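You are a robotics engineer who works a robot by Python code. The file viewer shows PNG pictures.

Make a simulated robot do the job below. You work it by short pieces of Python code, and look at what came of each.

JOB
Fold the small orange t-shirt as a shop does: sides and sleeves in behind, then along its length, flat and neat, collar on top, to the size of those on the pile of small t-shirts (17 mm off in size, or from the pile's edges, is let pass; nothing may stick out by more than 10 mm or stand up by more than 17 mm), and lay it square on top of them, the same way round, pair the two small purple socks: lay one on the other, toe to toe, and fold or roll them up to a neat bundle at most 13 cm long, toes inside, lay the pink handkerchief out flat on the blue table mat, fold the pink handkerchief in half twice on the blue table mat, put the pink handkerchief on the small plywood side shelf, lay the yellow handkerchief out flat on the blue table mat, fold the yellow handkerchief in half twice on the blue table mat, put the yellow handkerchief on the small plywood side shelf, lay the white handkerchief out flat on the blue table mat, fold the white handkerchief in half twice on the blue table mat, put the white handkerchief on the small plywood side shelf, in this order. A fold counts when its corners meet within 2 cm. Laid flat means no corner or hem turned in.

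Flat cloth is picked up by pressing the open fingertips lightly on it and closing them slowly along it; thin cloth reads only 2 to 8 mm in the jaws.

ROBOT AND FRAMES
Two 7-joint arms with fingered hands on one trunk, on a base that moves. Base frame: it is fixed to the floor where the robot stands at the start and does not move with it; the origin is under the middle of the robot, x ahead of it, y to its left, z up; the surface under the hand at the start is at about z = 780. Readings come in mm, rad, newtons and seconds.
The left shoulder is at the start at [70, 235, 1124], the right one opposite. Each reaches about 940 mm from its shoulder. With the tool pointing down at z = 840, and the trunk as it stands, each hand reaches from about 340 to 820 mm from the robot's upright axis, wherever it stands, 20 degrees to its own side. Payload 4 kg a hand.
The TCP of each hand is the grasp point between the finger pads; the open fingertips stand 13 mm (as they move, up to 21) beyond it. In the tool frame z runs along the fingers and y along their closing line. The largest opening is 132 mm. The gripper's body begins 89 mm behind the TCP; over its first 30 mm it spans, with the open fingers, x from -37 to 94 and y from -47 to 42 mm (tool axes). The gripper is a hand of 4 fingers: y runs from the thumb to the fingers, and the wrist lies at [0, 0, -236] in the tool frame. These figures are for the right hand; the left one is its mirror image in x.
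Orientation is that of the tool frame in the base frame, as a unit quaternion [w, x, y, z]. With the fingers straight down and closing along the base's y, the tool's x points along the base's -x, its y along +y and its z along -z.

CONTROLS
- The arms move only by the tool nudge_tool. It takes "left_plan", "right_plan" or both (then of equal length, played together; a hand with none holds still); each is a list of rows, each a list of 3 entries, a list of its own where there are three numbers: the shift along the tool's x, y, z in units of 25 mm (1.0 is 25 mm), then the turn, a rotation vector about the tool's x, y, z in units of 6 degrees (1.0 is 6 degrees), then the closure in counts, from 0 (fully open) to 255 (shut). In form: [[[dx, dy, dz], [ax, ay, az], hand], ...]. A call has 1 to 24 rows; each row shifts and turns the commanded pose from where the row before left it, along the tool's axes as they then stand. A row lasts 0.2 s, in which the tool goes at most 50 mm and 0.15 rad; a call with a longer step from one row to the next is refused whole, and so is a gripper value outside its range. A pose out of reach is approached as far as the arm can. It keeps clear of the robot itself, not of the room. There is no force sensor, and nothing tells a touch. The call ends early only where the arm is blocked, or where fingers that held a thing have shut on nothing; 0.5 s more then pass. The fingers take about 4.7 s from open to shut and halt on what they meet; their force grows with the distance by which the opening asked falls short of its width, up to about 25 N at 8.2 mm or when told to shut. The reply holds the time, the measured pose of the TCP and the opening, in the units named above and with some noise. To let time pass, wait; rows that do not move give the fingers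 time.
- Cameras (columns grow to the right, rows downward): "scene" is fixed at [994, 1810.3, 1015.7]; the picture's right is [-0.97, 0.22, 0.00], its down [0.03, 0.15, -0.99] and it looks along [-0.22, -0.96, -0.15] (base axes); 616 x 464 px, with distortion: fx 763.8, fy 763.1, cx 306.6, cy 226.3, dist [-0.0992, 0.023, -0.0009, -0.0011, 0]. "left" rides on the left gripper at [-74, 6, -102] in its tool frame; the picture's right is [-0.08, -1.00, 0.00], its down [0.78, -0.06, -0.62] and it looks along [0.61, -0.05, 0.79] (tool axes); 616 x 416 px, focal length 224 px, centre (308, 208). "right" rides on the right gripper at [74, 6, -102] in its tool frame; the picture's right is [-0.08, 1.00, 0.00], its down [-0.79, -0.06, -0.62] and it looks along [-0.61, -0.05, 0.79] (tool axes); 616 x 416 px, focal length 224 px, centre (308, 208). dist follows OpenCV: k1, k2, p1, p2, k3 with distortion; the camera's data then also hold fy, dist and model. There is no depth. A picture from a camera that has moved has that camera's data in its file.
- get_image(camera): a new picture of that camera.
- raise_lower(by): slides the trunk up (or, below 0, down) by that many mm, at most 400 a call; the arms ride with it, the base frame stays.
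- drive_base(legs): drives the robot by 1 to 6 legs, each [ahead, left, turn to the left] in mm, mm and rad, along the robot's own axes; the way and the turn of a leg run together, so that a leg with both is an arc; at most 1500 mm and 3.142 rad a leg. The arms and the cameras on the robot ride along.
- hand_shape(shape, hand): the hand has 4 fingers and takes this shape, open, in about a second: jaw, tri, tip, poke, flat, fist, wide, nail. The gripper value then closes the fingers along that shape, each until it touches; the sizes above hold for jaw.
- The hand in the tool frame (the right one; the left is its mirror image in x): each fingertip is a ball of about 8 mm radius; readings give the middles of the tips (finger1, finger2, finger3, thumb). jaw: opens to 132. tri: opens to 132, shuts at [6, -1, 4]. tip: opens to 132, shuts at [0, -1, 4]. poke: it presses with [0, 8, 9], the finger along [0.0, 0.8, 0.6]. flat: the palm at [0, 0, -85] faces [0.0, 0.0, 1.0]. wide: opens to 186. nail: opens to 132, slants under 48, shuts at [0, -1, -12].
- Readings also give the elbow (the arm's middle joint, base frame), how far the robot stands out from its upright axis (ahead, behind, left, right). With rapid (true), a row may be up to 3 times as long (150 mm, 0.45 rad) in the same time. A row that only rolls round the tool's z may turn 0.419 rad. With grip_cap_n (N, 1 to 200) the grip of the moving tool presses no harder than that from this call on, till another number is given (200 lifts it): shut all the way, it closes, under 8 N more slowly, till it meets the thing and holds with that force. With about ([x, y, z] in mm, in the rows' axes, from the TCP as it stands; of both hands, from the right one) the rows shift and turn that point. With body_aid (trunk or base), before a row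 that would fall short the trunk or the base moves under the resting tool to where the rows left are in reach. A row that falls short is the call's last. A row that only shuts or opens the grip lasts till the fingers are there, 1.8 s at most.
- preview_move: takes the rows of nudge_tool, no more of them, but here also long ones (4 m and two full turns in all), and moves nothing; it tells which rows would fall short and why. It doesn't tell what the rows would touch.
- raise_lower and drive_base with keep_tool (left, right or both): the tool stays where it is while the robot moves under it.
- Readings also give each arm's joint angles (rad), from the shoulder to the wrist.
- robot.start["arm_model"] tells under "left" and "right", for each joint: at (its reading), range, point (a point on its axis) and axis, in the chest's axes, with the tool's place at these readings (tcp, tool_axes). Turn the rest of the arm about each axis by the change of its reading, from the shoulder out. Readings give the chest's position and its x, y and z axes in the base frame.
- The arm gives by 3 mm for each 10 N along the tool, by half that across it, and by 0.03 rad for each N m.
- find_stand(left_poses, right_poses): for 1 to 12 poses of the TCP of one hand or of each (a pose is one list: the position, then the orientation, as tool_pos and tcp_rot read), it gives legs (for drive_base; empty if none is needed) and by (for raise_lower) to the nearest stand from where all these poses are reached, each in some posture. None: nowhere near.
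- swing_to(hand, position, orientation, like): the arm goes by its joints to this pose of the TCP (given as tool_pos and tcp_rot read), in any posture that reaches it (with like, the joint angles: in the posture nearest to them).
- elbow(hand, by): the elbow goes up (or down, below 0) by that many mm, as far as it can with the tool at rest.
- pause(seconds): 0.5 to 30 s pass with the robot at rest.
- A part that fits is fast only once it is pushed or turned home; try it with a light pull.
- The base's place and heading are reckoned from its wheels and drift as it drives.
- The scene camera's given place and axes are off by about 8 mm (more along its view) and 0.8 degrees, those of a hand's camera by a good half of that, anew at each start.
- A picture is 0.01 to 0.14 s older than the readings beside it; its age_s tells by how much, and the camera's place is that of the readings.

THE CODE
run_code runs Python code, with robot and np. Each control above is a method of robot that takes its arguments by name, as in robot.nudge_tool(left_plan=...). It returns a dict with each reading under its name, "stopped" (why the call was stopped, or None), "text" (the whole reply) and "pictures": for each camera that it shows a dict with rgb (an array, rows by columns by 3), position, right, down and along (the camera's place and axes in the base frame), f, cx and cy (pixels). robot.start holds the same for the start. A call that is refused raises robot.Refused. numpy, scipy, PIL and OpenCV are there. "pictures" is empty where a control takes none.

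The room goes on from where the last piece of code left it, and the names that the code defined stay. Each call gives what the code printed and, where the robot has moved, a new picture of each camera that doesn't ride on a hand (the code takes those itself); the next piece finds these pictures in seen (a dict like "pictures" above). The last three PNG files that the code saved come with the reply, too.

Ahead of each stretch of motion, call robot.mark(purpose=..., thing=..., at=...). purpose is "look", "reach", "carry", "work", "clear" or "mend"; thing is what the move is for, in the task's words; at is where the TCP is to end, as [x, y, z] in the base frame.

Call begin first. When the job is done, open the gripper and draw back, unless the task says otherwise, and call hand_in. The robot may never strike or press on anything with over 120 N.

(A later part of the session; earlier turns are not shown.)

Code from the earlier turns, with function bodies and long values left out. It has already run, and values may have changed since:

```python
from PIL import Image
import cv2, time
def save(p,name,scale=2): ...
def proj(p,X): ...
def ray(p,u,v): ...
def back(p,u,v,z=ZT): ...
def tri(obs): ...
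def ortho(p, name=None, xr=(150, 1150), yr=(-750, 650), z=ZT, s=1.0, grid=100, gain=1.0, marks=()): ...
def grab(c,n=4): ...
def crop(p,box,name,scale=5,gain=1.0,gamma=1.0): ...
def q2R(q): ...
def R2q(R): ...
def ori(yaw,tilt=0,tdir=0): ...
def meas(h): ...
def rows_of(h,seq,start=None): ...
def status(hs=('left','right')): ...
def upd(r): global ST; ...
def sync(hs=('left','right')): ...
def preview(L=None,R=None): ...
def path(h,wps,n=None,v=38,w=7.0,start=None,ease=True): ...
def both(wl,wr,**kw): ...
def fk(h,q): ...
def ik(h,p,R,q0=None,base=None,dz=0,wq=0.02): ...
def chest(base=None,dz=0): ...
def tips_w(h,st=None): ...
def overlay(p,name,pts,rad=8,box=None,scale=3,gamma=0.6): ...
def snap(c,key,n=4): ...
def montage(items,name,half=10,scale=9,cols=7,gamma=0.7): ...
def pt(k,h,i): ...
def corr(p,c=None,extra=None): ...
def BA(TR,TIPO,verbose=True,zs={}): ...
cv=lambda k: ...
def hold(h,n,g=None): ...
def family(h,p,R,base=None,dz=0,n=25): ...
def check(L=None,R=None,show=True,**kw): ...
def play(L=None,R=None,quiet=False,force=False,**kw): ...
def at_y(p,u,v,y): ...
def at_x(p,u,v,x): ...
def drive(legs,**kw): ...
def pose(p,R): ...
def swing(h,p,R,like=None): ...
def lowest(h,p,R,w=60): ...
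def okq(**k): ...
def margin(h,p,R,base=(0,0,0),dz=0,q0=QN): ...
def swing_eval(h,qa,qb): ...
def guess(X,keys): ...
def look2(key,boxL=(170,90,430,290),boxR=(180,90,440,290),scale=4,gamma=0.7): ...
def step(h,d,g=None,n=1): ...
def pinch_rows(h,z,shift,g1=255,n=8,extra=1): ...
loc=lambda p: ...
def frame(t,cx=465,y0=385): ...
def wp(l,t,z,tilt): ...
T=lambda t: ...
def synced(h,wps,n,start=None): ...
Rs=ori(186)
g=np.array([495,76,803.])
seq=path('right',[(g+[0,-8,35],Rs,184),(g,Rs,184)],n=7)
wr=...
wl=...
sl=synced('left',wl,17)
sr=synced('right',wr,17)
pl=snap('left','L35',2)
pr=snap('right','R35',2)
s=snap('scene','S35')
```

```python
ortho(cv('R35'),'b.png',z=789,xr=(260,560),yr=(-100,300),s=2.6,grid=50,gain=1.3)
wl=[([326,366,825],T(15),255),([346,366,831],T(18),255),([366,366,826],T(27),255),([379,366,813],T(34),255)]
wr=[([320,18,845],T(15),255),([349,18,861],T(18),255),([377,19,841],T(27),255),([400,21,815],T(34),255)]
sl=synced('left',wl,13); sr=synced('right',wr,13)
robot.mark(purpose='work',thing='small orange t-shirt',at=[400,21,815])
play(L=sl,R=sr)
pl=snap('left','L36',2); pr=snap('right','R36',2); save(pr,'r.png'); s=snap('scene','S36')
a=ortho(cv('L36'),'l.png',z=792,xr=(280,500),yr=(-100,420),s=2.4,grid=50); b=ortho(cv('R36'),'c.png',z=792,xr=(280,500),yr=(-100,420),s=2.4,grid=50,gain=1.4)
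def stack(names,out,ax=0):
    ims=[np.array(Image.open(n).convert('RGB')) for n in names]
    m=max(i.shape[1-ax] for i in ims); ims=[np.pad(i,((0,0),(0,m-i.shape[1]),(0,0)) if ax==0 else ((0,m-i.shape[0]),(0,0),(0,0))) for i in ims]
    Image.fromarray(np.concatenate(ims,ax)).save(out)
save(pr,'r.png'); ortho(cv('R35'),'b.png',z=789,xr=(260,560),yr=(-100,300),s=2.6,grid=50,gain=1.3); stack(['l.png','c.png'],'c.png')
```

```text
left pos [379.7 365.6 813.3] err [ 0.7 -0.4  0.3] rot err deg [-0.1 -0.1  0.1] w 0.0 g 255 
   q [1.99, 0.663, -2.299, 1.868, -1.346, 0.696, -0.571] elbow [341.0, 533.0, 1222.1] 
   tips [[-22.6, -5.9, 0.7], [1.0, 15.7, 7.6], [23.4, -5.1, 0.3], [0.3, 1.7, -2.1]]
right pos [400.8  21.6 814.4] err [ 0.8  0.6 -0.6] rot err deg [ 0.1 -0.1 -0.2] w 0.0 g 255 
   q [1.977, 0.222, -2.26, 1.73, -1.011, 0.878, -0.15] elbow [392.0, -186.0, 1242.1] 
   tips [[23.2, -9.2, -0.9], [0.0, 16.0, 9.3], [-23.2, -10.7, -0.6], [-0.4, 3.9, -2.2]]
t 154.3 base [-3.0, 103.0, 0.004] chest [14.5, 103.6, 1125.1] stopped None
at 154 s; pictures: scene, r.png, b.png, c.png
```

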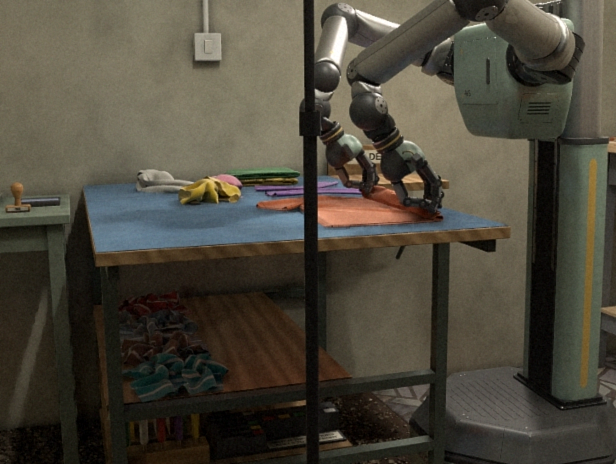

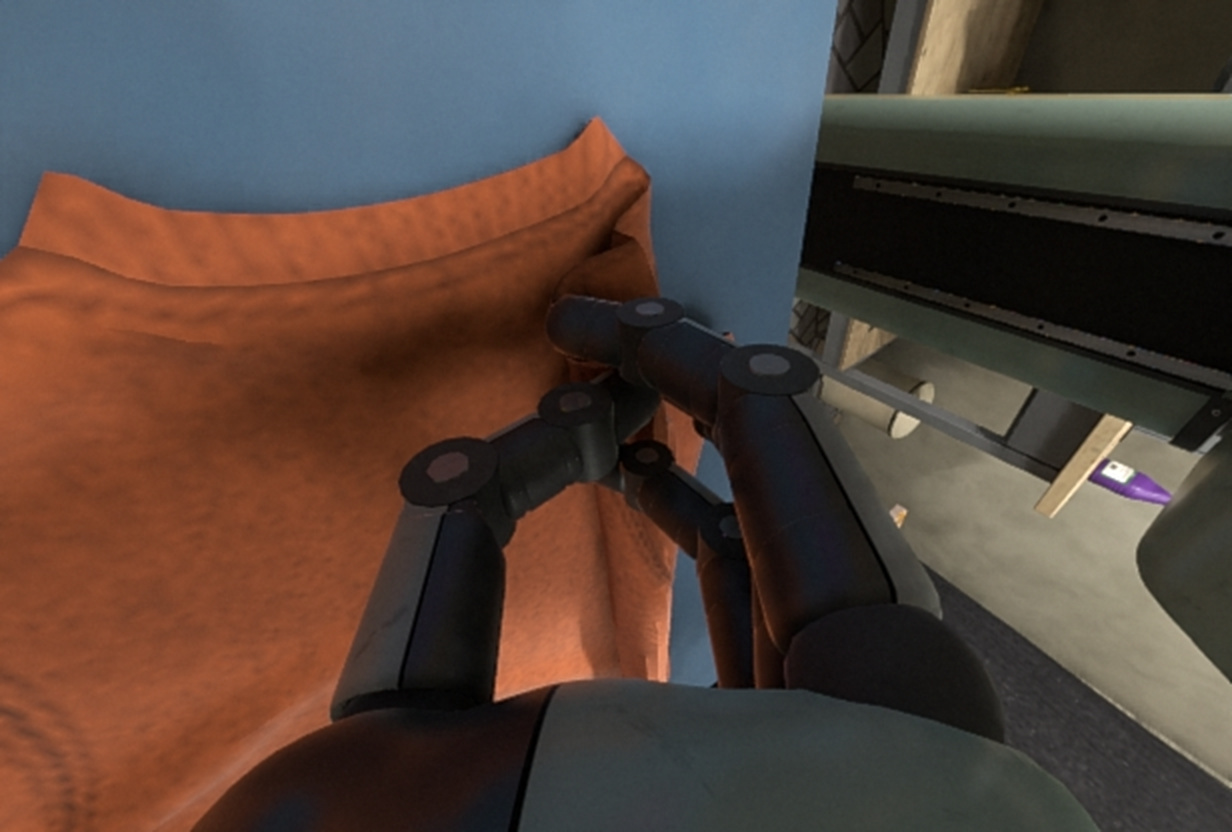

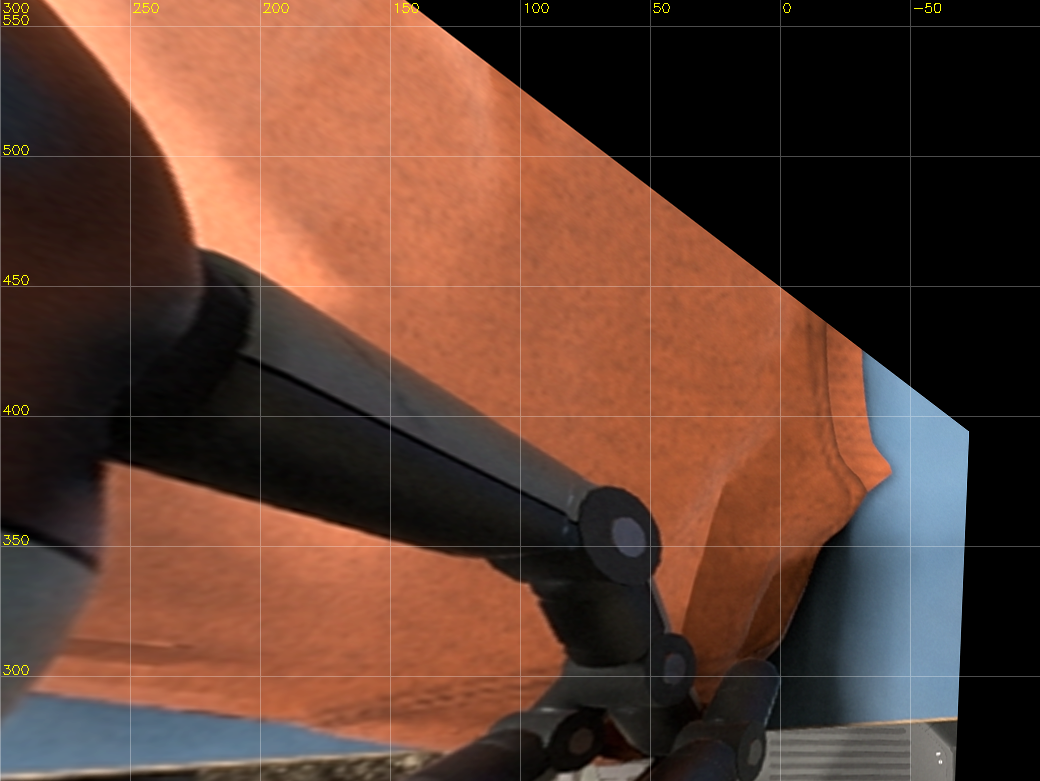

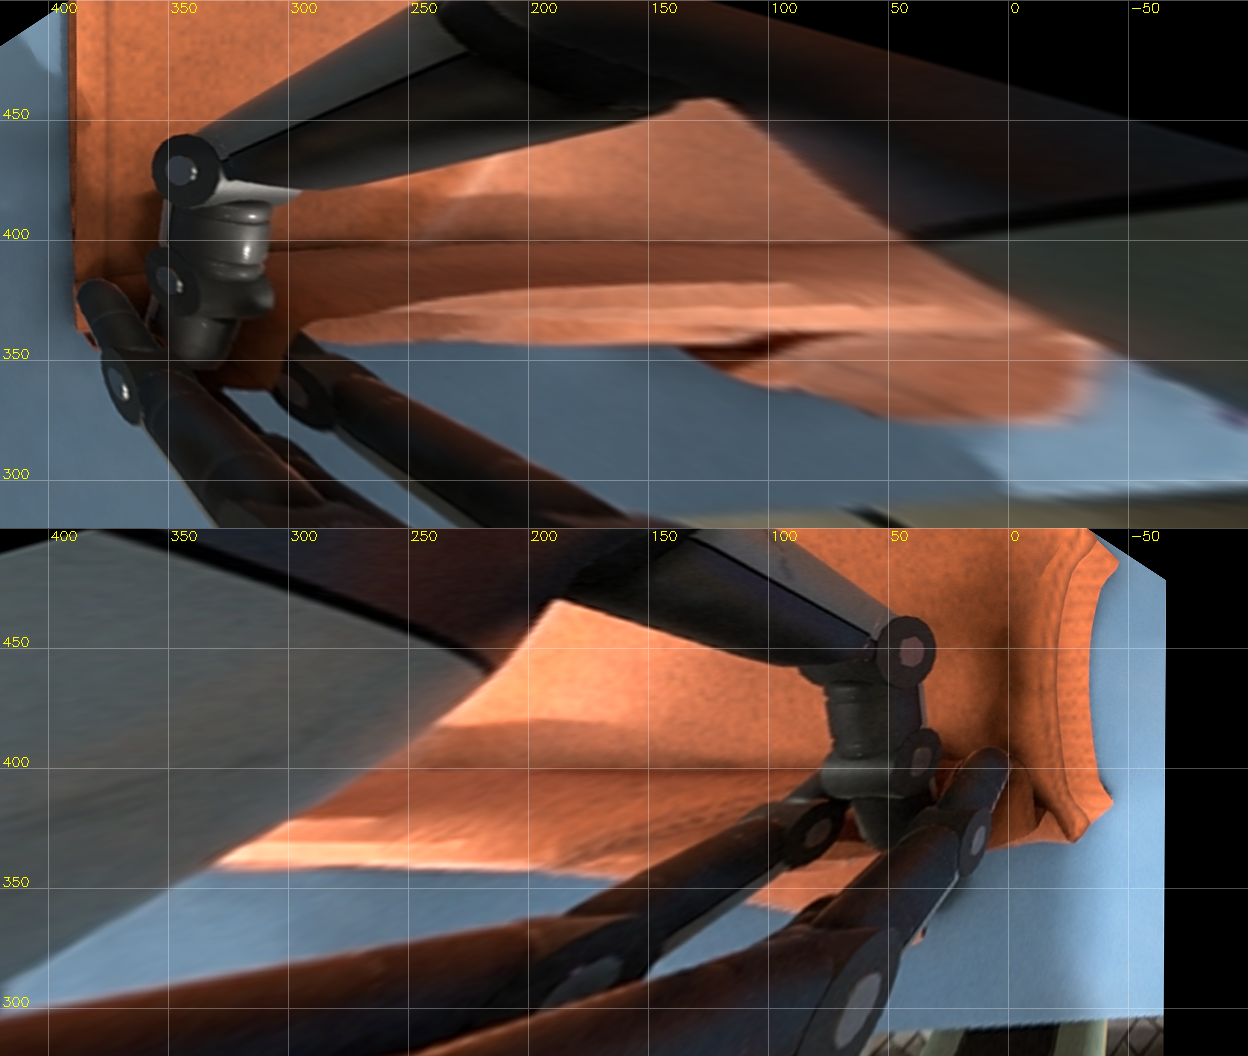

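```python
robot.mark(purpose='work',thing='small orange t-shirt',at=[440,366,812])
# right: ease back, open, rise
pr0=np.array([387,23,812.]); Rr=T(30)
sr=[(np.array([395,22,815.]),T(33),255),(np.array([389,23,813.]),T(31),255),(pr0,Rr,255)]
sr+=[(pr0+[1,0,2]*np.array(i+1),Rr,255-10.6*(i+1)) for i in range(6)]
sr+=path('right',[(pr0+[16,0,36],T(22),175),([385,15,888],T(3),170)],start=sr[-1],n=12)
# left: come upright while opening with the fingers on their spot, then stroke forward
sl=[(np.array([379,366,812.]),T(29),255),(np.array([380,366,811.]),T(23),255),(np.array([381,366,810.]),T(17),255)]
for i in range(6): sl.append((np.array([381+3.2*(i+1),366,810.]),T(max(17-3.5*(i+1),0)),255-10.6*(i+1)))
e=sl[-1][0]
for i in range(6): sl.append((e+[8.5*(i+1),0,-1],T(0),191))
sl+=path('left',[([458,366,835],T(0),185),([450,372,885],T(0),170)],start=sl[-1],n=6)
print(len(sl),len(sr))
play(L=sl,R=sr)
pl=snap('left','L37',2); pr=snap('right','R37',2); s=snap('scene','S37'); crop(s,(230,150,480,250),'s.png',6,gamma=0.8)
save(pl,'l.png')
ortho(cv('L37'),'a.png',z=794,xr=(300,540),yr=(-80,420),s=2.6,grid=50); ortho(cv('R37'),'c.png',z=794,xr=(300,540),yr=(-80,420),s=2.6,grid=50,gain=1.3); stack(['a.png','c.png'],'c.png')
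crop(s,(230,150,480,250),'s.png',6,gamma=0.8); save(pl,'l.png'); Image.open('c.png').save('d.png')
```

```text
21 21
left pos [450.6 372.3 884.7] err [ 0.6  0.3 -0.3] rot err deg [-0.1 -0.1 -0.3] w 43.4 g 170 
   q [2.278, 0.894, -2.197, 2.173, -1.286, 0.307, -0.386] elbow [261.9, 593.0, 1262.9] 
   tips [[-22.0, 29.6, 5.4], [0.9, 29.8, 5.0], [22.8, 30.0, 6.5], [-0.4, -31.9, 4.1]]
right pos [385.2  15.3 886.4] err [ 0.2  0.3 -1.6] rot err deg [-0.1  0.3  0. ] w 43.0 g 170 
   q [2.255, 0.41, -2.049, 2.264, -1.03, 0.414, 0.234] elbow [333.0, -246.1, 1319.9] 
   tips [[22.9, 29.8, 5.1], [-0.1, 29.7, 4.7], [-22.9, 29.9, 4.9], [0.5, -32.2, 3.6]]
t 158.9 base [-3.0, 103.0, 0.004] chest [13.6, 103.9, 1124.0] stopped None
at 159 s; pictures: scene, s.png, l.png, d.png
```

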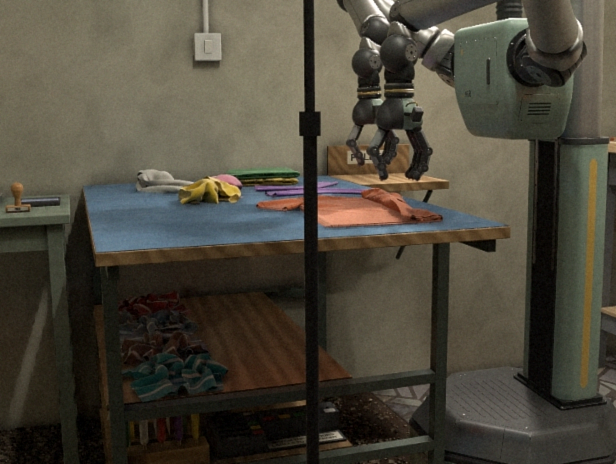

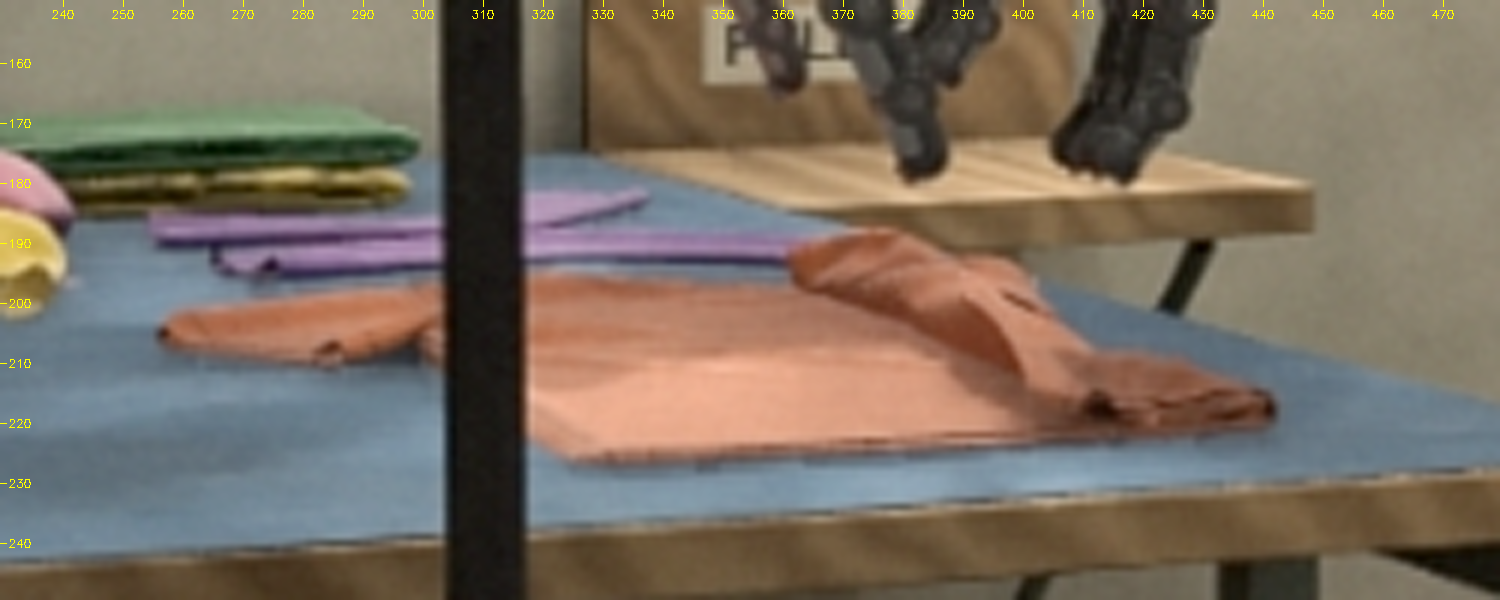

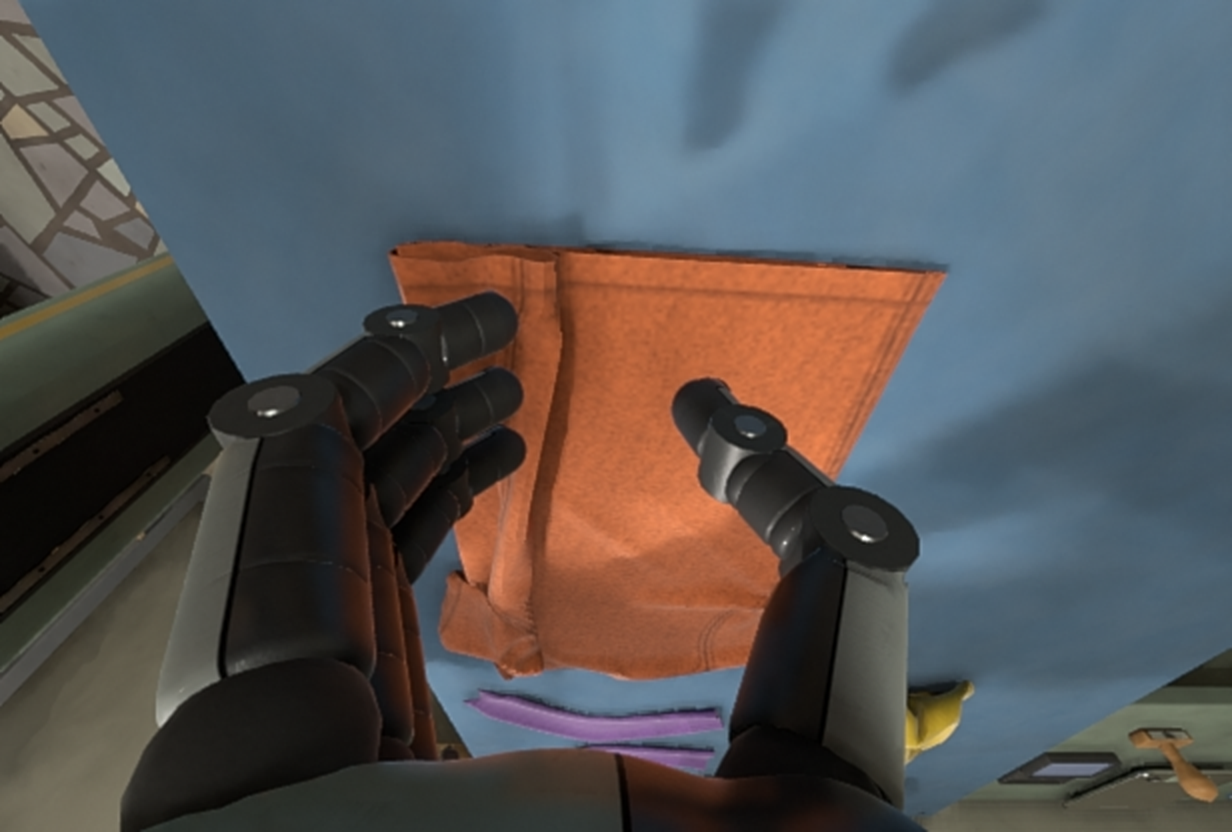

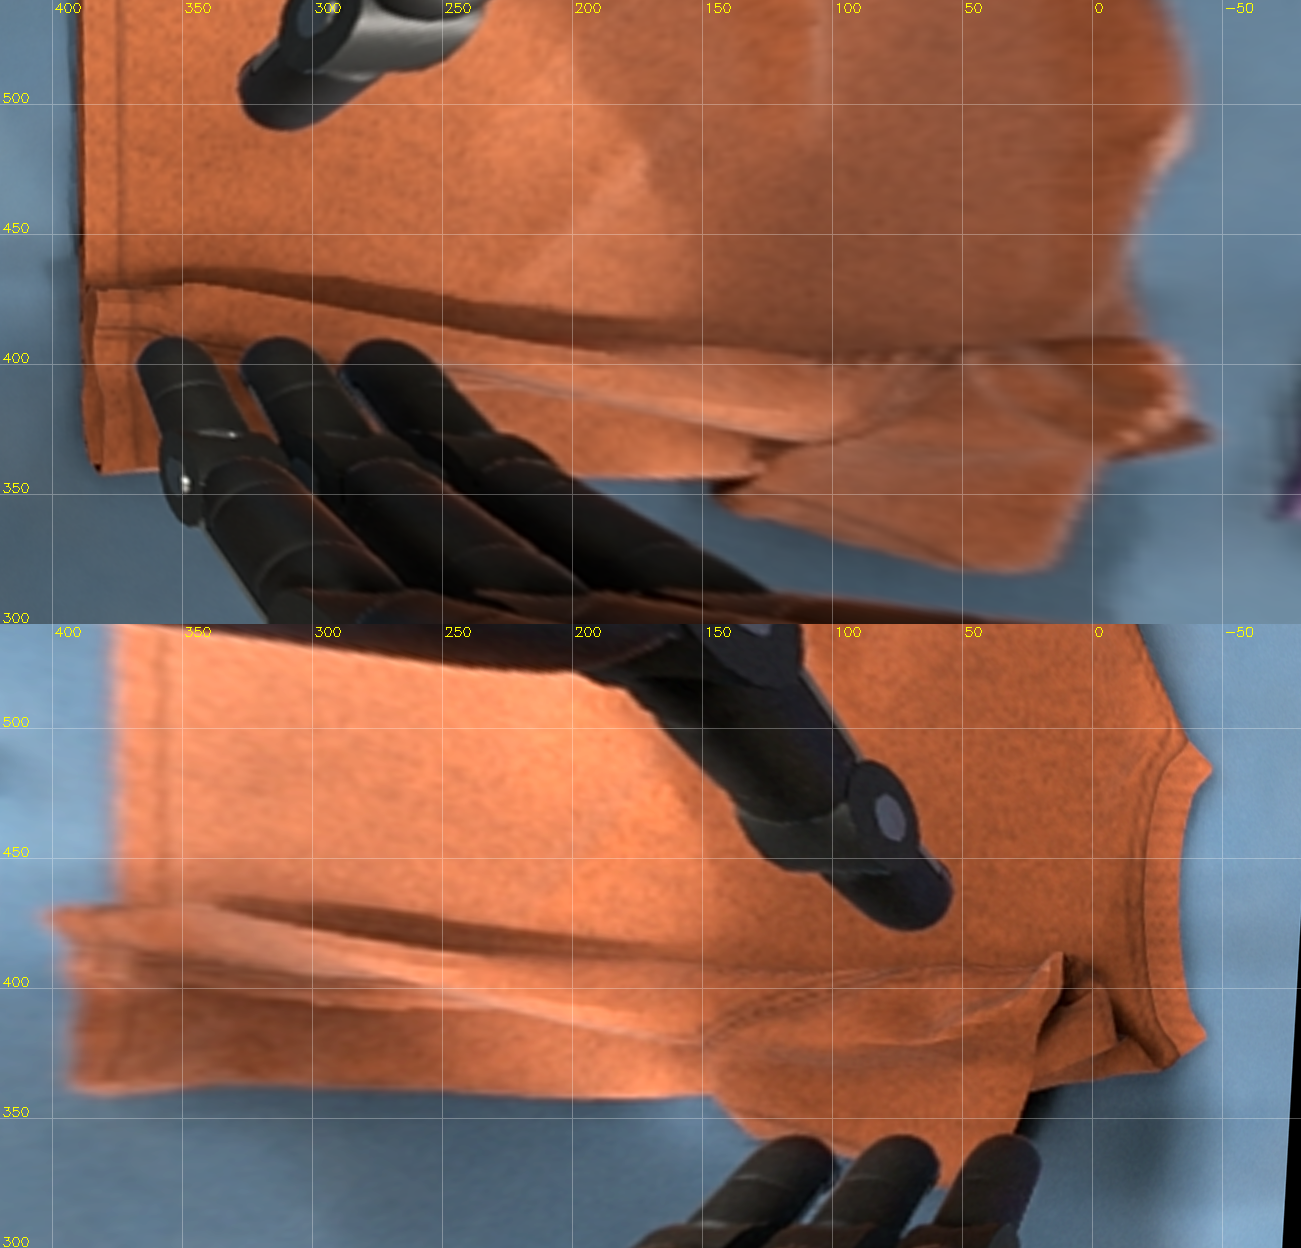

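```python
robot.mark(purpose='reach',thing='small orange t-shirt',at=[338,60,805])
Rs=ori(174); g=np.array([338,60,805.])
seq=path('right',[(g+[8,-8,35],Rs,174),(g,Rs,174)],n=7)
play(R=seq,quiet=True)
pr=snap('right','R38',1); crop(pr,(160,70,440,300),'l.png',4,gamma=0.6)
play(R=pinch_rows('right',805,[12,-1,0],n=8,extra=2))
time.sleep(1)
pr=snap('right','R39',1); crop(pr,(160,70,440,300),'r.png',4,gamma=0.6)
```

```text
right pos [350.3  60.1 804. ] err [ 0.3  1.1 -1. ] rot err deg [-0.2  0.  -0.2] w 0.0 g 255.0 
   q [2.063, 0.201, -2.063, 2.297, -0.983, 0.113, 0.548] elbow [379.9, -174.8, 1274.0] 
   tips [[22.5, 0.7, 6.1], [0.3, 6.7, 7.4], [-23.2, 1.4, 5.7], [0.0, -13.0, 5.1]]
t 163.2 base [-3.0, 103.0, 0.004] chest [13.6, 104.2, 1124.5] stopped None
at 164 s; pictures: scene, l.png, r.png
```

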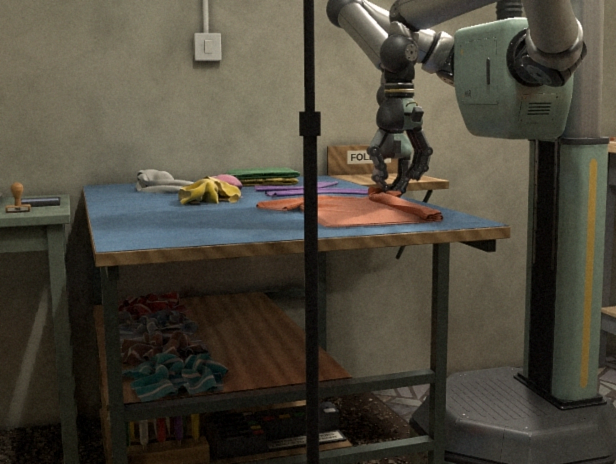

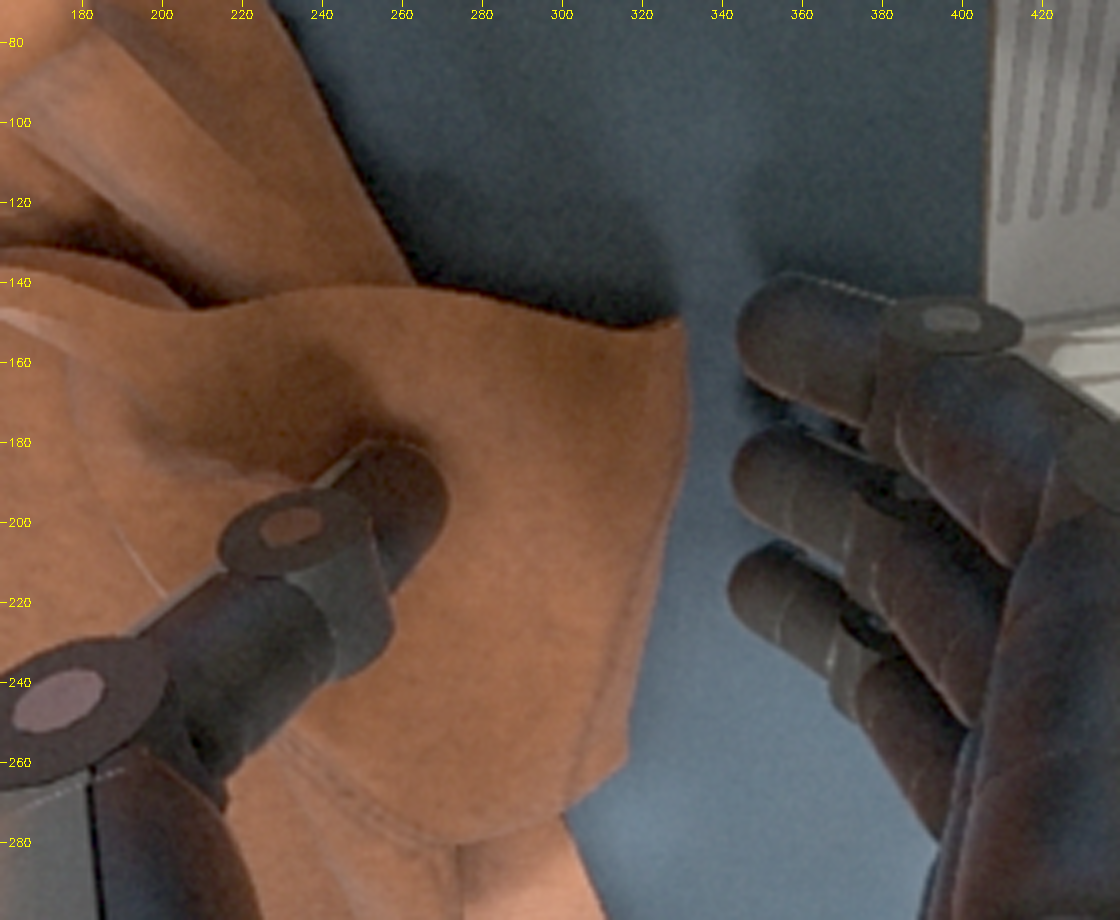

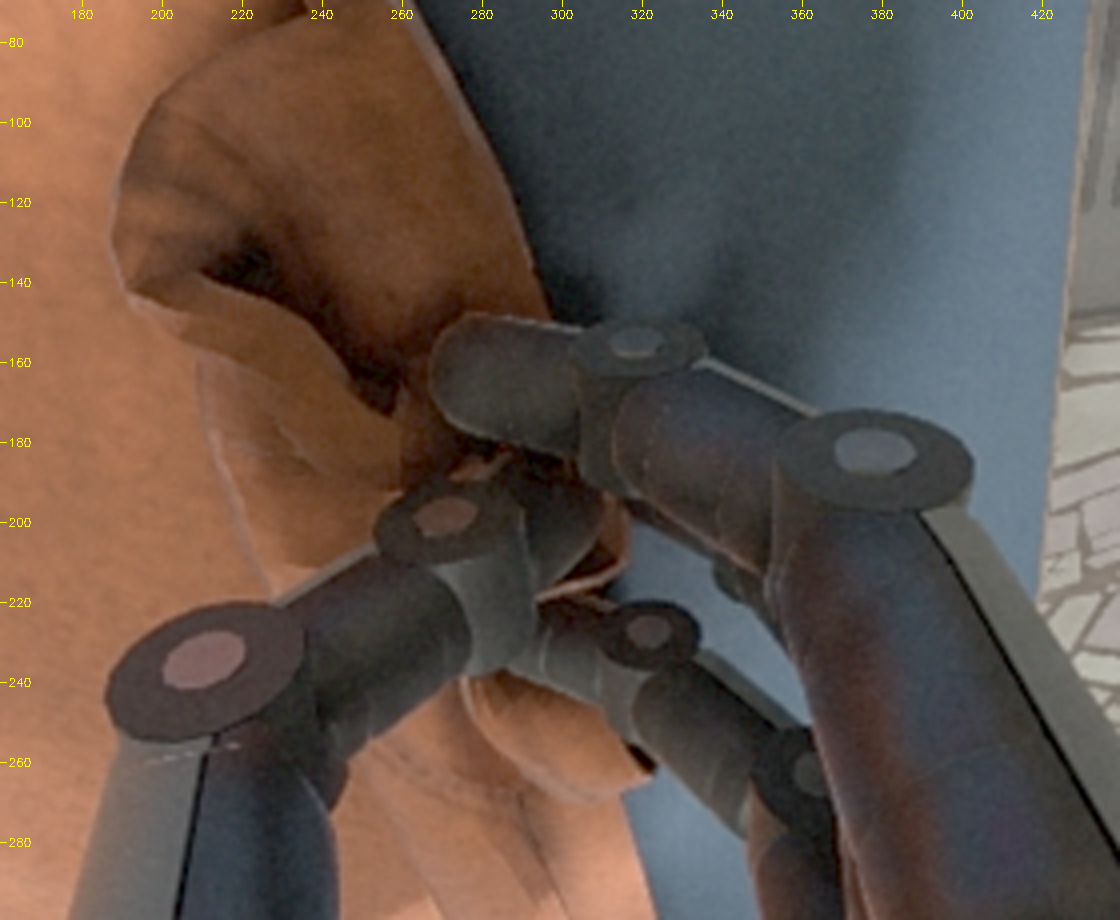

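```python
wr=[([375,58,835],ori(178,8,180),255),([406,56,860],T(16),255),([435,54,842],T(25),255),([458,54,818],T(33),255)]
sr=synced('right',wr,13)
robot.mark(purpose='work',thing='small orange t-shirt',at=[458,54,818])
play(R=sr)
pl=snap('left','L40',2); pr=snap('right','R40',2); s=snap('scene','S40')
def two(kl,kr,xr,yr,z=794,s=2.6,out='d.png',gr=1.3):
    ortho(cv(kl),'_a.png',z=z,xr=xr,yr=yr,s=s,grid=50); ortho(cv(kr),'_b.png',z=z,xr=xr,yr=yr,s=s,grid=50,gain=gr); stack(['_a.png','_b.png'],out)
two('L40','R40',(300,540),(-80,420))
crop(s,(230,150,480,250),'s.png',6,gamma=0.8); save(pr,'r.png')
```

```text
right pos [458.6  54.  816.7] err [ 0.6  0.  -1.3] rot err deg [-0.  -0.4  0.3] w 0.0 g 255 
   q [1.958, 0.047, -2.318, 1.447, -1.044, 1.012, -0.272] elbow [399.0, -127.1, 1234.8] 
   tips [[23.5, -12.0, -1.9], [-0.2, 12.0, 8.8], [-23.0, -11.5, -0.9], [-0.1, -3.5, 0.5]]
t 167.8 base [-3.0, 103.0, 0.004] chest [14.2, 104.2, 1124.4] stopped None
at 168 s; pictures: scene, d.png, s.png, r.png
```

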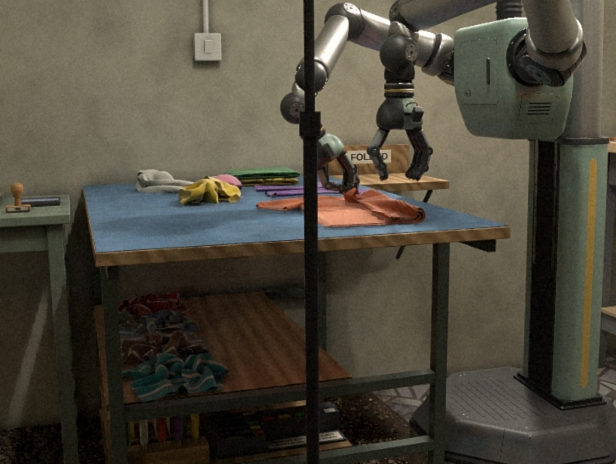

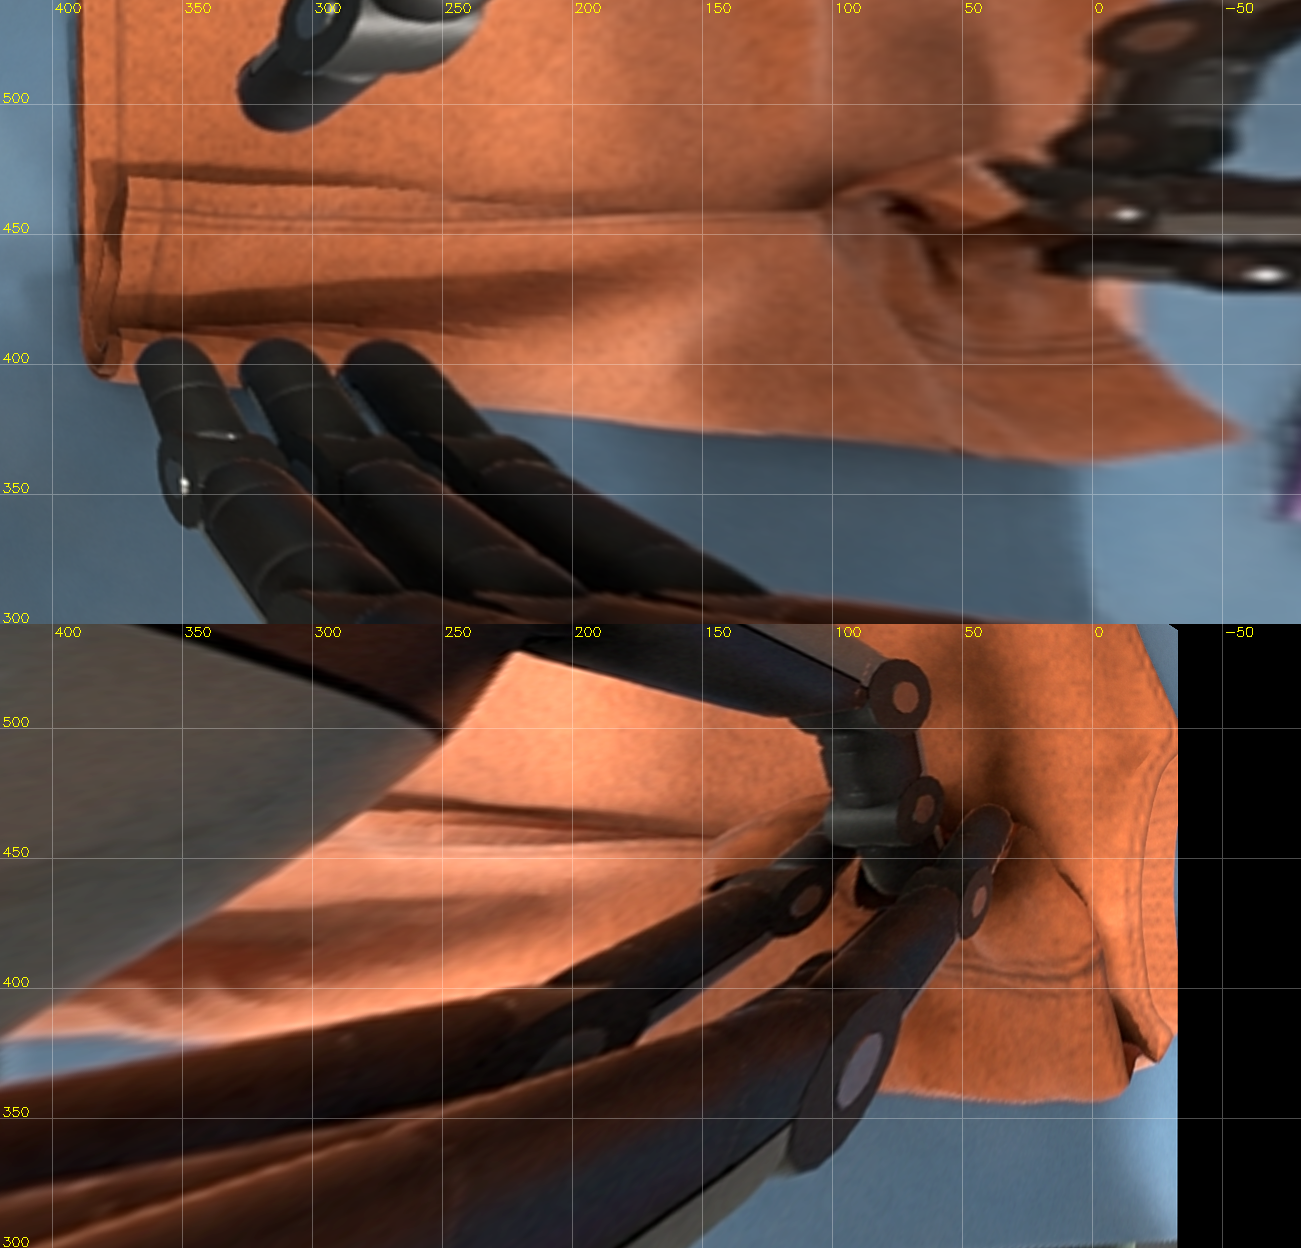

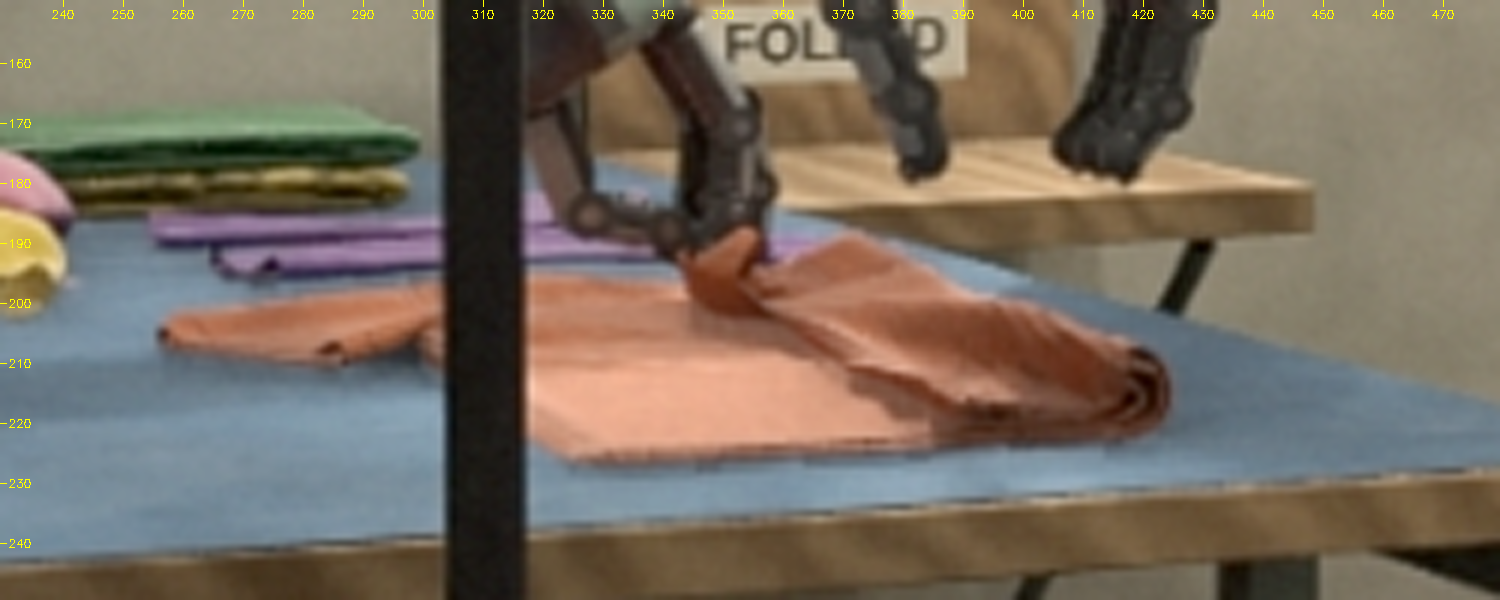

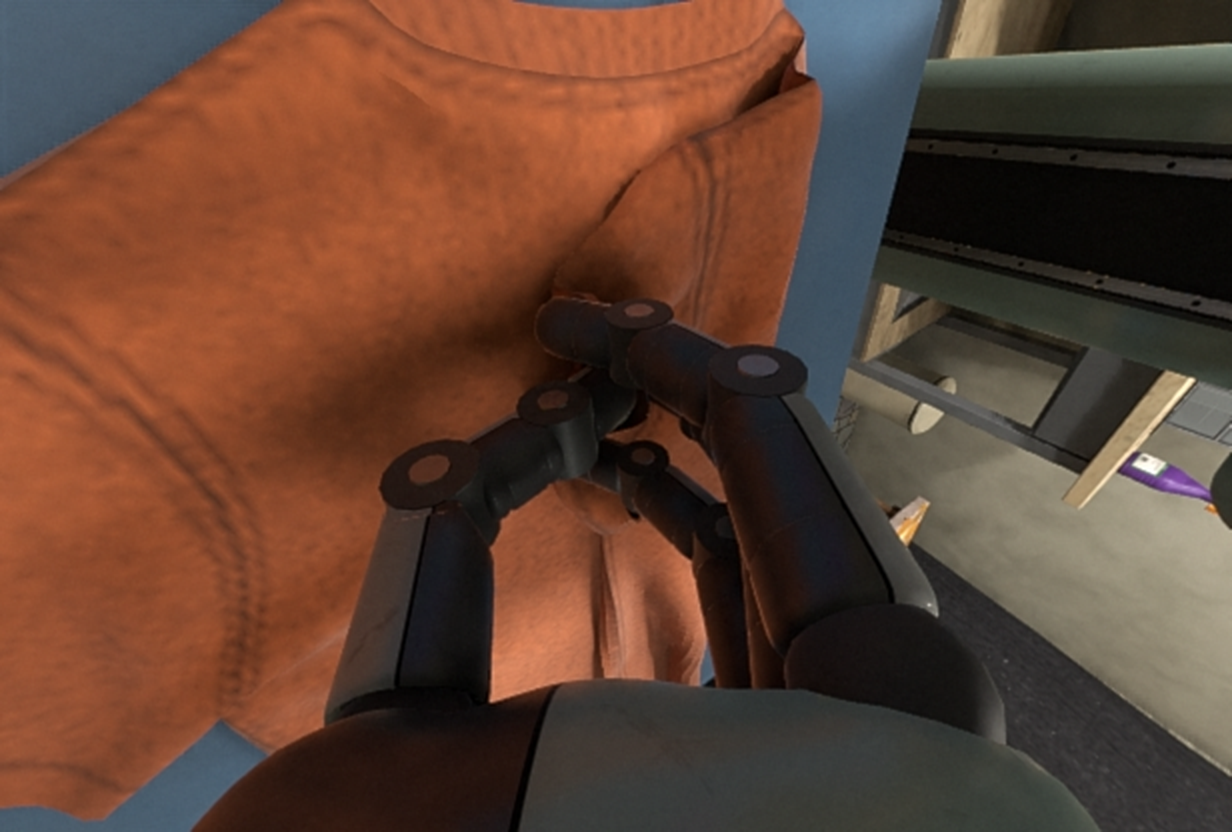

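```python
robot.mark(purpose='mend',thing='small orange t-shirt',at=[409,358,810])
Rs=ori(178); g=np.array([409,358,810.])
seq=path('left',[(g+[6,3,32],Rs,176),(g,Rs,176)],n=6)
play(L=seq,quiet=True)
pl=snap('left','L41',1); crop(pl,(160,70,440,300),'l.png',4,gamma=0.7)
play(L=pinch_rows('left',810,[0,0,0],n=8,extra=2))
time.sleep(1)
pl=snap('left','L42',1); crop(pl,(160,70,440,300),'r.png',4,gamma=0.7);  s=snap('scene','S42'); crop(s,(330,170,480,240),'s.png',8,gamma=0.8)
```

```text
left pos [409.5 358.3 809.9] err [ 0.5  0.3 -0.1] rot err deg [-0.2  0.   0.1] w 2.4 g 255.0 
   q [2.126, 0.902, -2.251, 2.304, -1.178, 0.089, -0.297] elbow [278.8, 595.0, 1230.9] 
   tips [[-23.3, -0.7, -0.3], [-0.4, 15.1, 6.3], [22.8, -1.4, 1.0], [-0.3, 0.0, -2.2]]
t 173.2 base [-3.0, 103.0, 0.004] chest [14.1, 104.0, 1125.3] stopped None
at 174 s; pictures: scene, l.png, r.png, s.png
```

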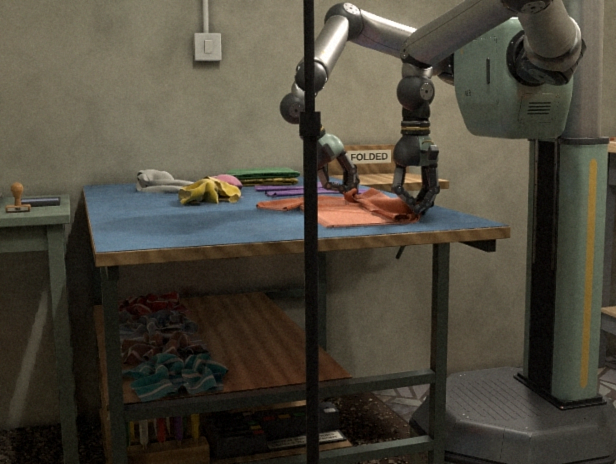

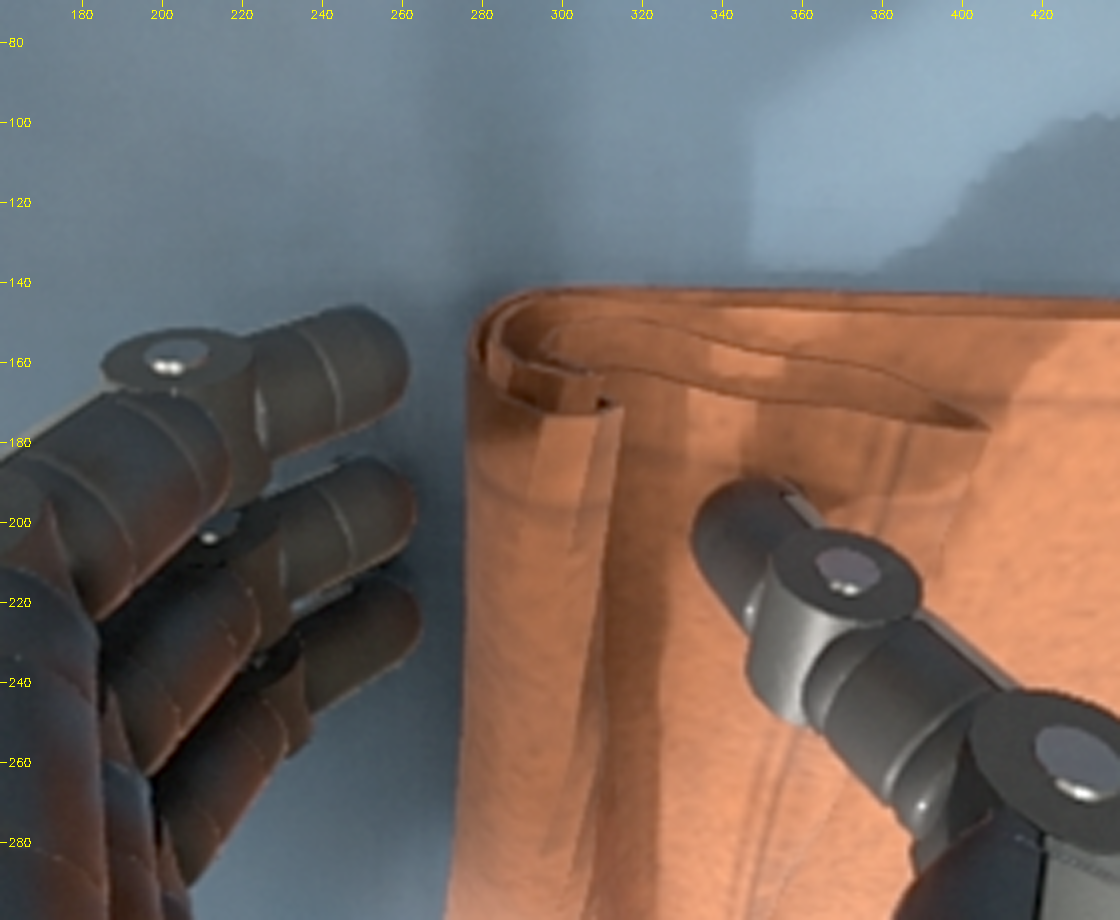

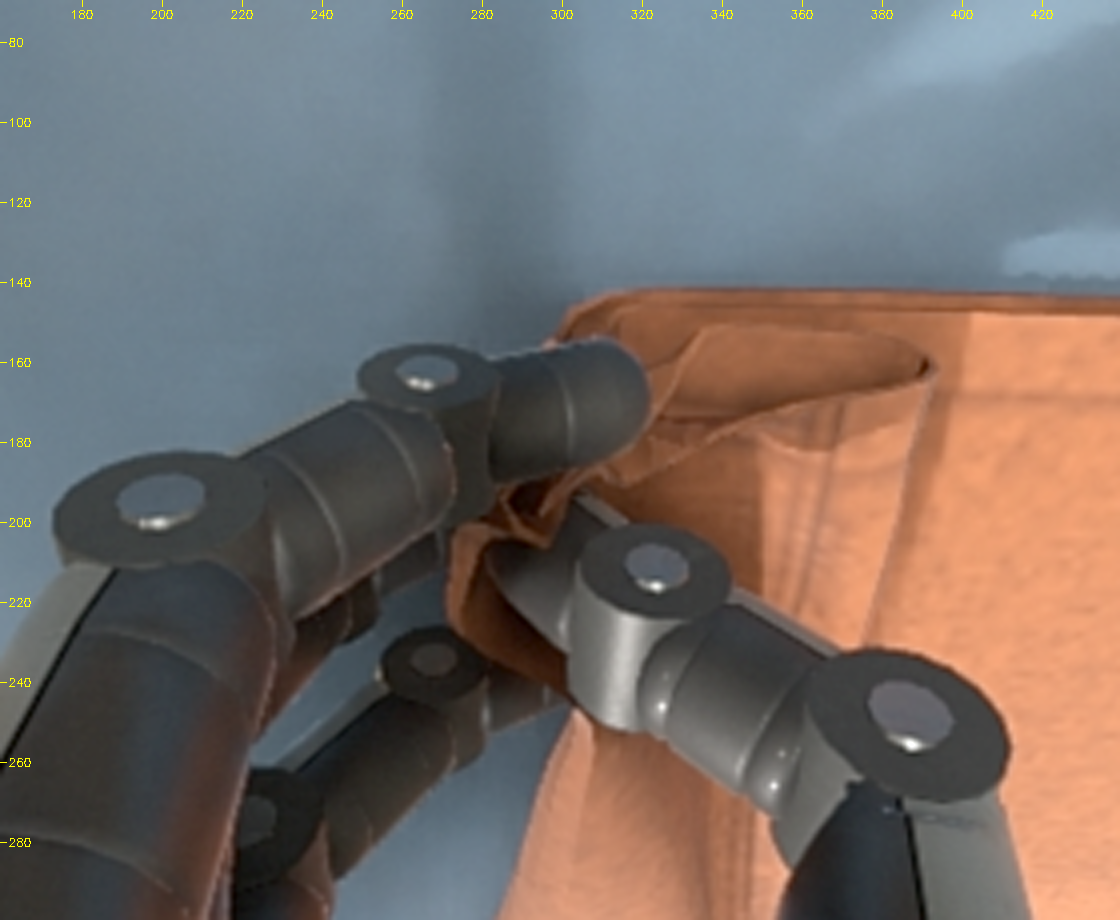

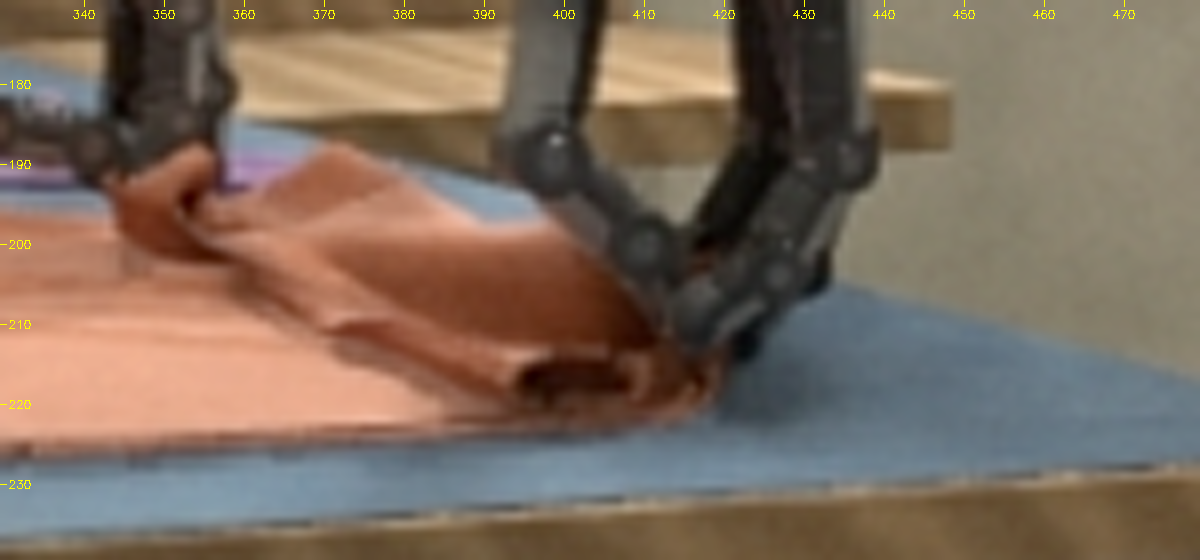

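```python
robot.mark(purpose='mend',thing='small orange t-shirt',at=[377,360,801])
sl,sr=both([([377,361,801],T(0),255)],[([446,54,814],T(32),255)],n=6)
play(L=sl,R=sr,quiet=True)
pl=snap('left','L43',2); pr=snap('right','R43',2); s=snap('scene','S43')
two('L43','R43',(300,540),(-80,420))
crop(s,(230,150,480,250),'s.png',6,gamma=0.8)
```

```text
at 176 s; pictures: scene, _b.png, d.png, s.png
```

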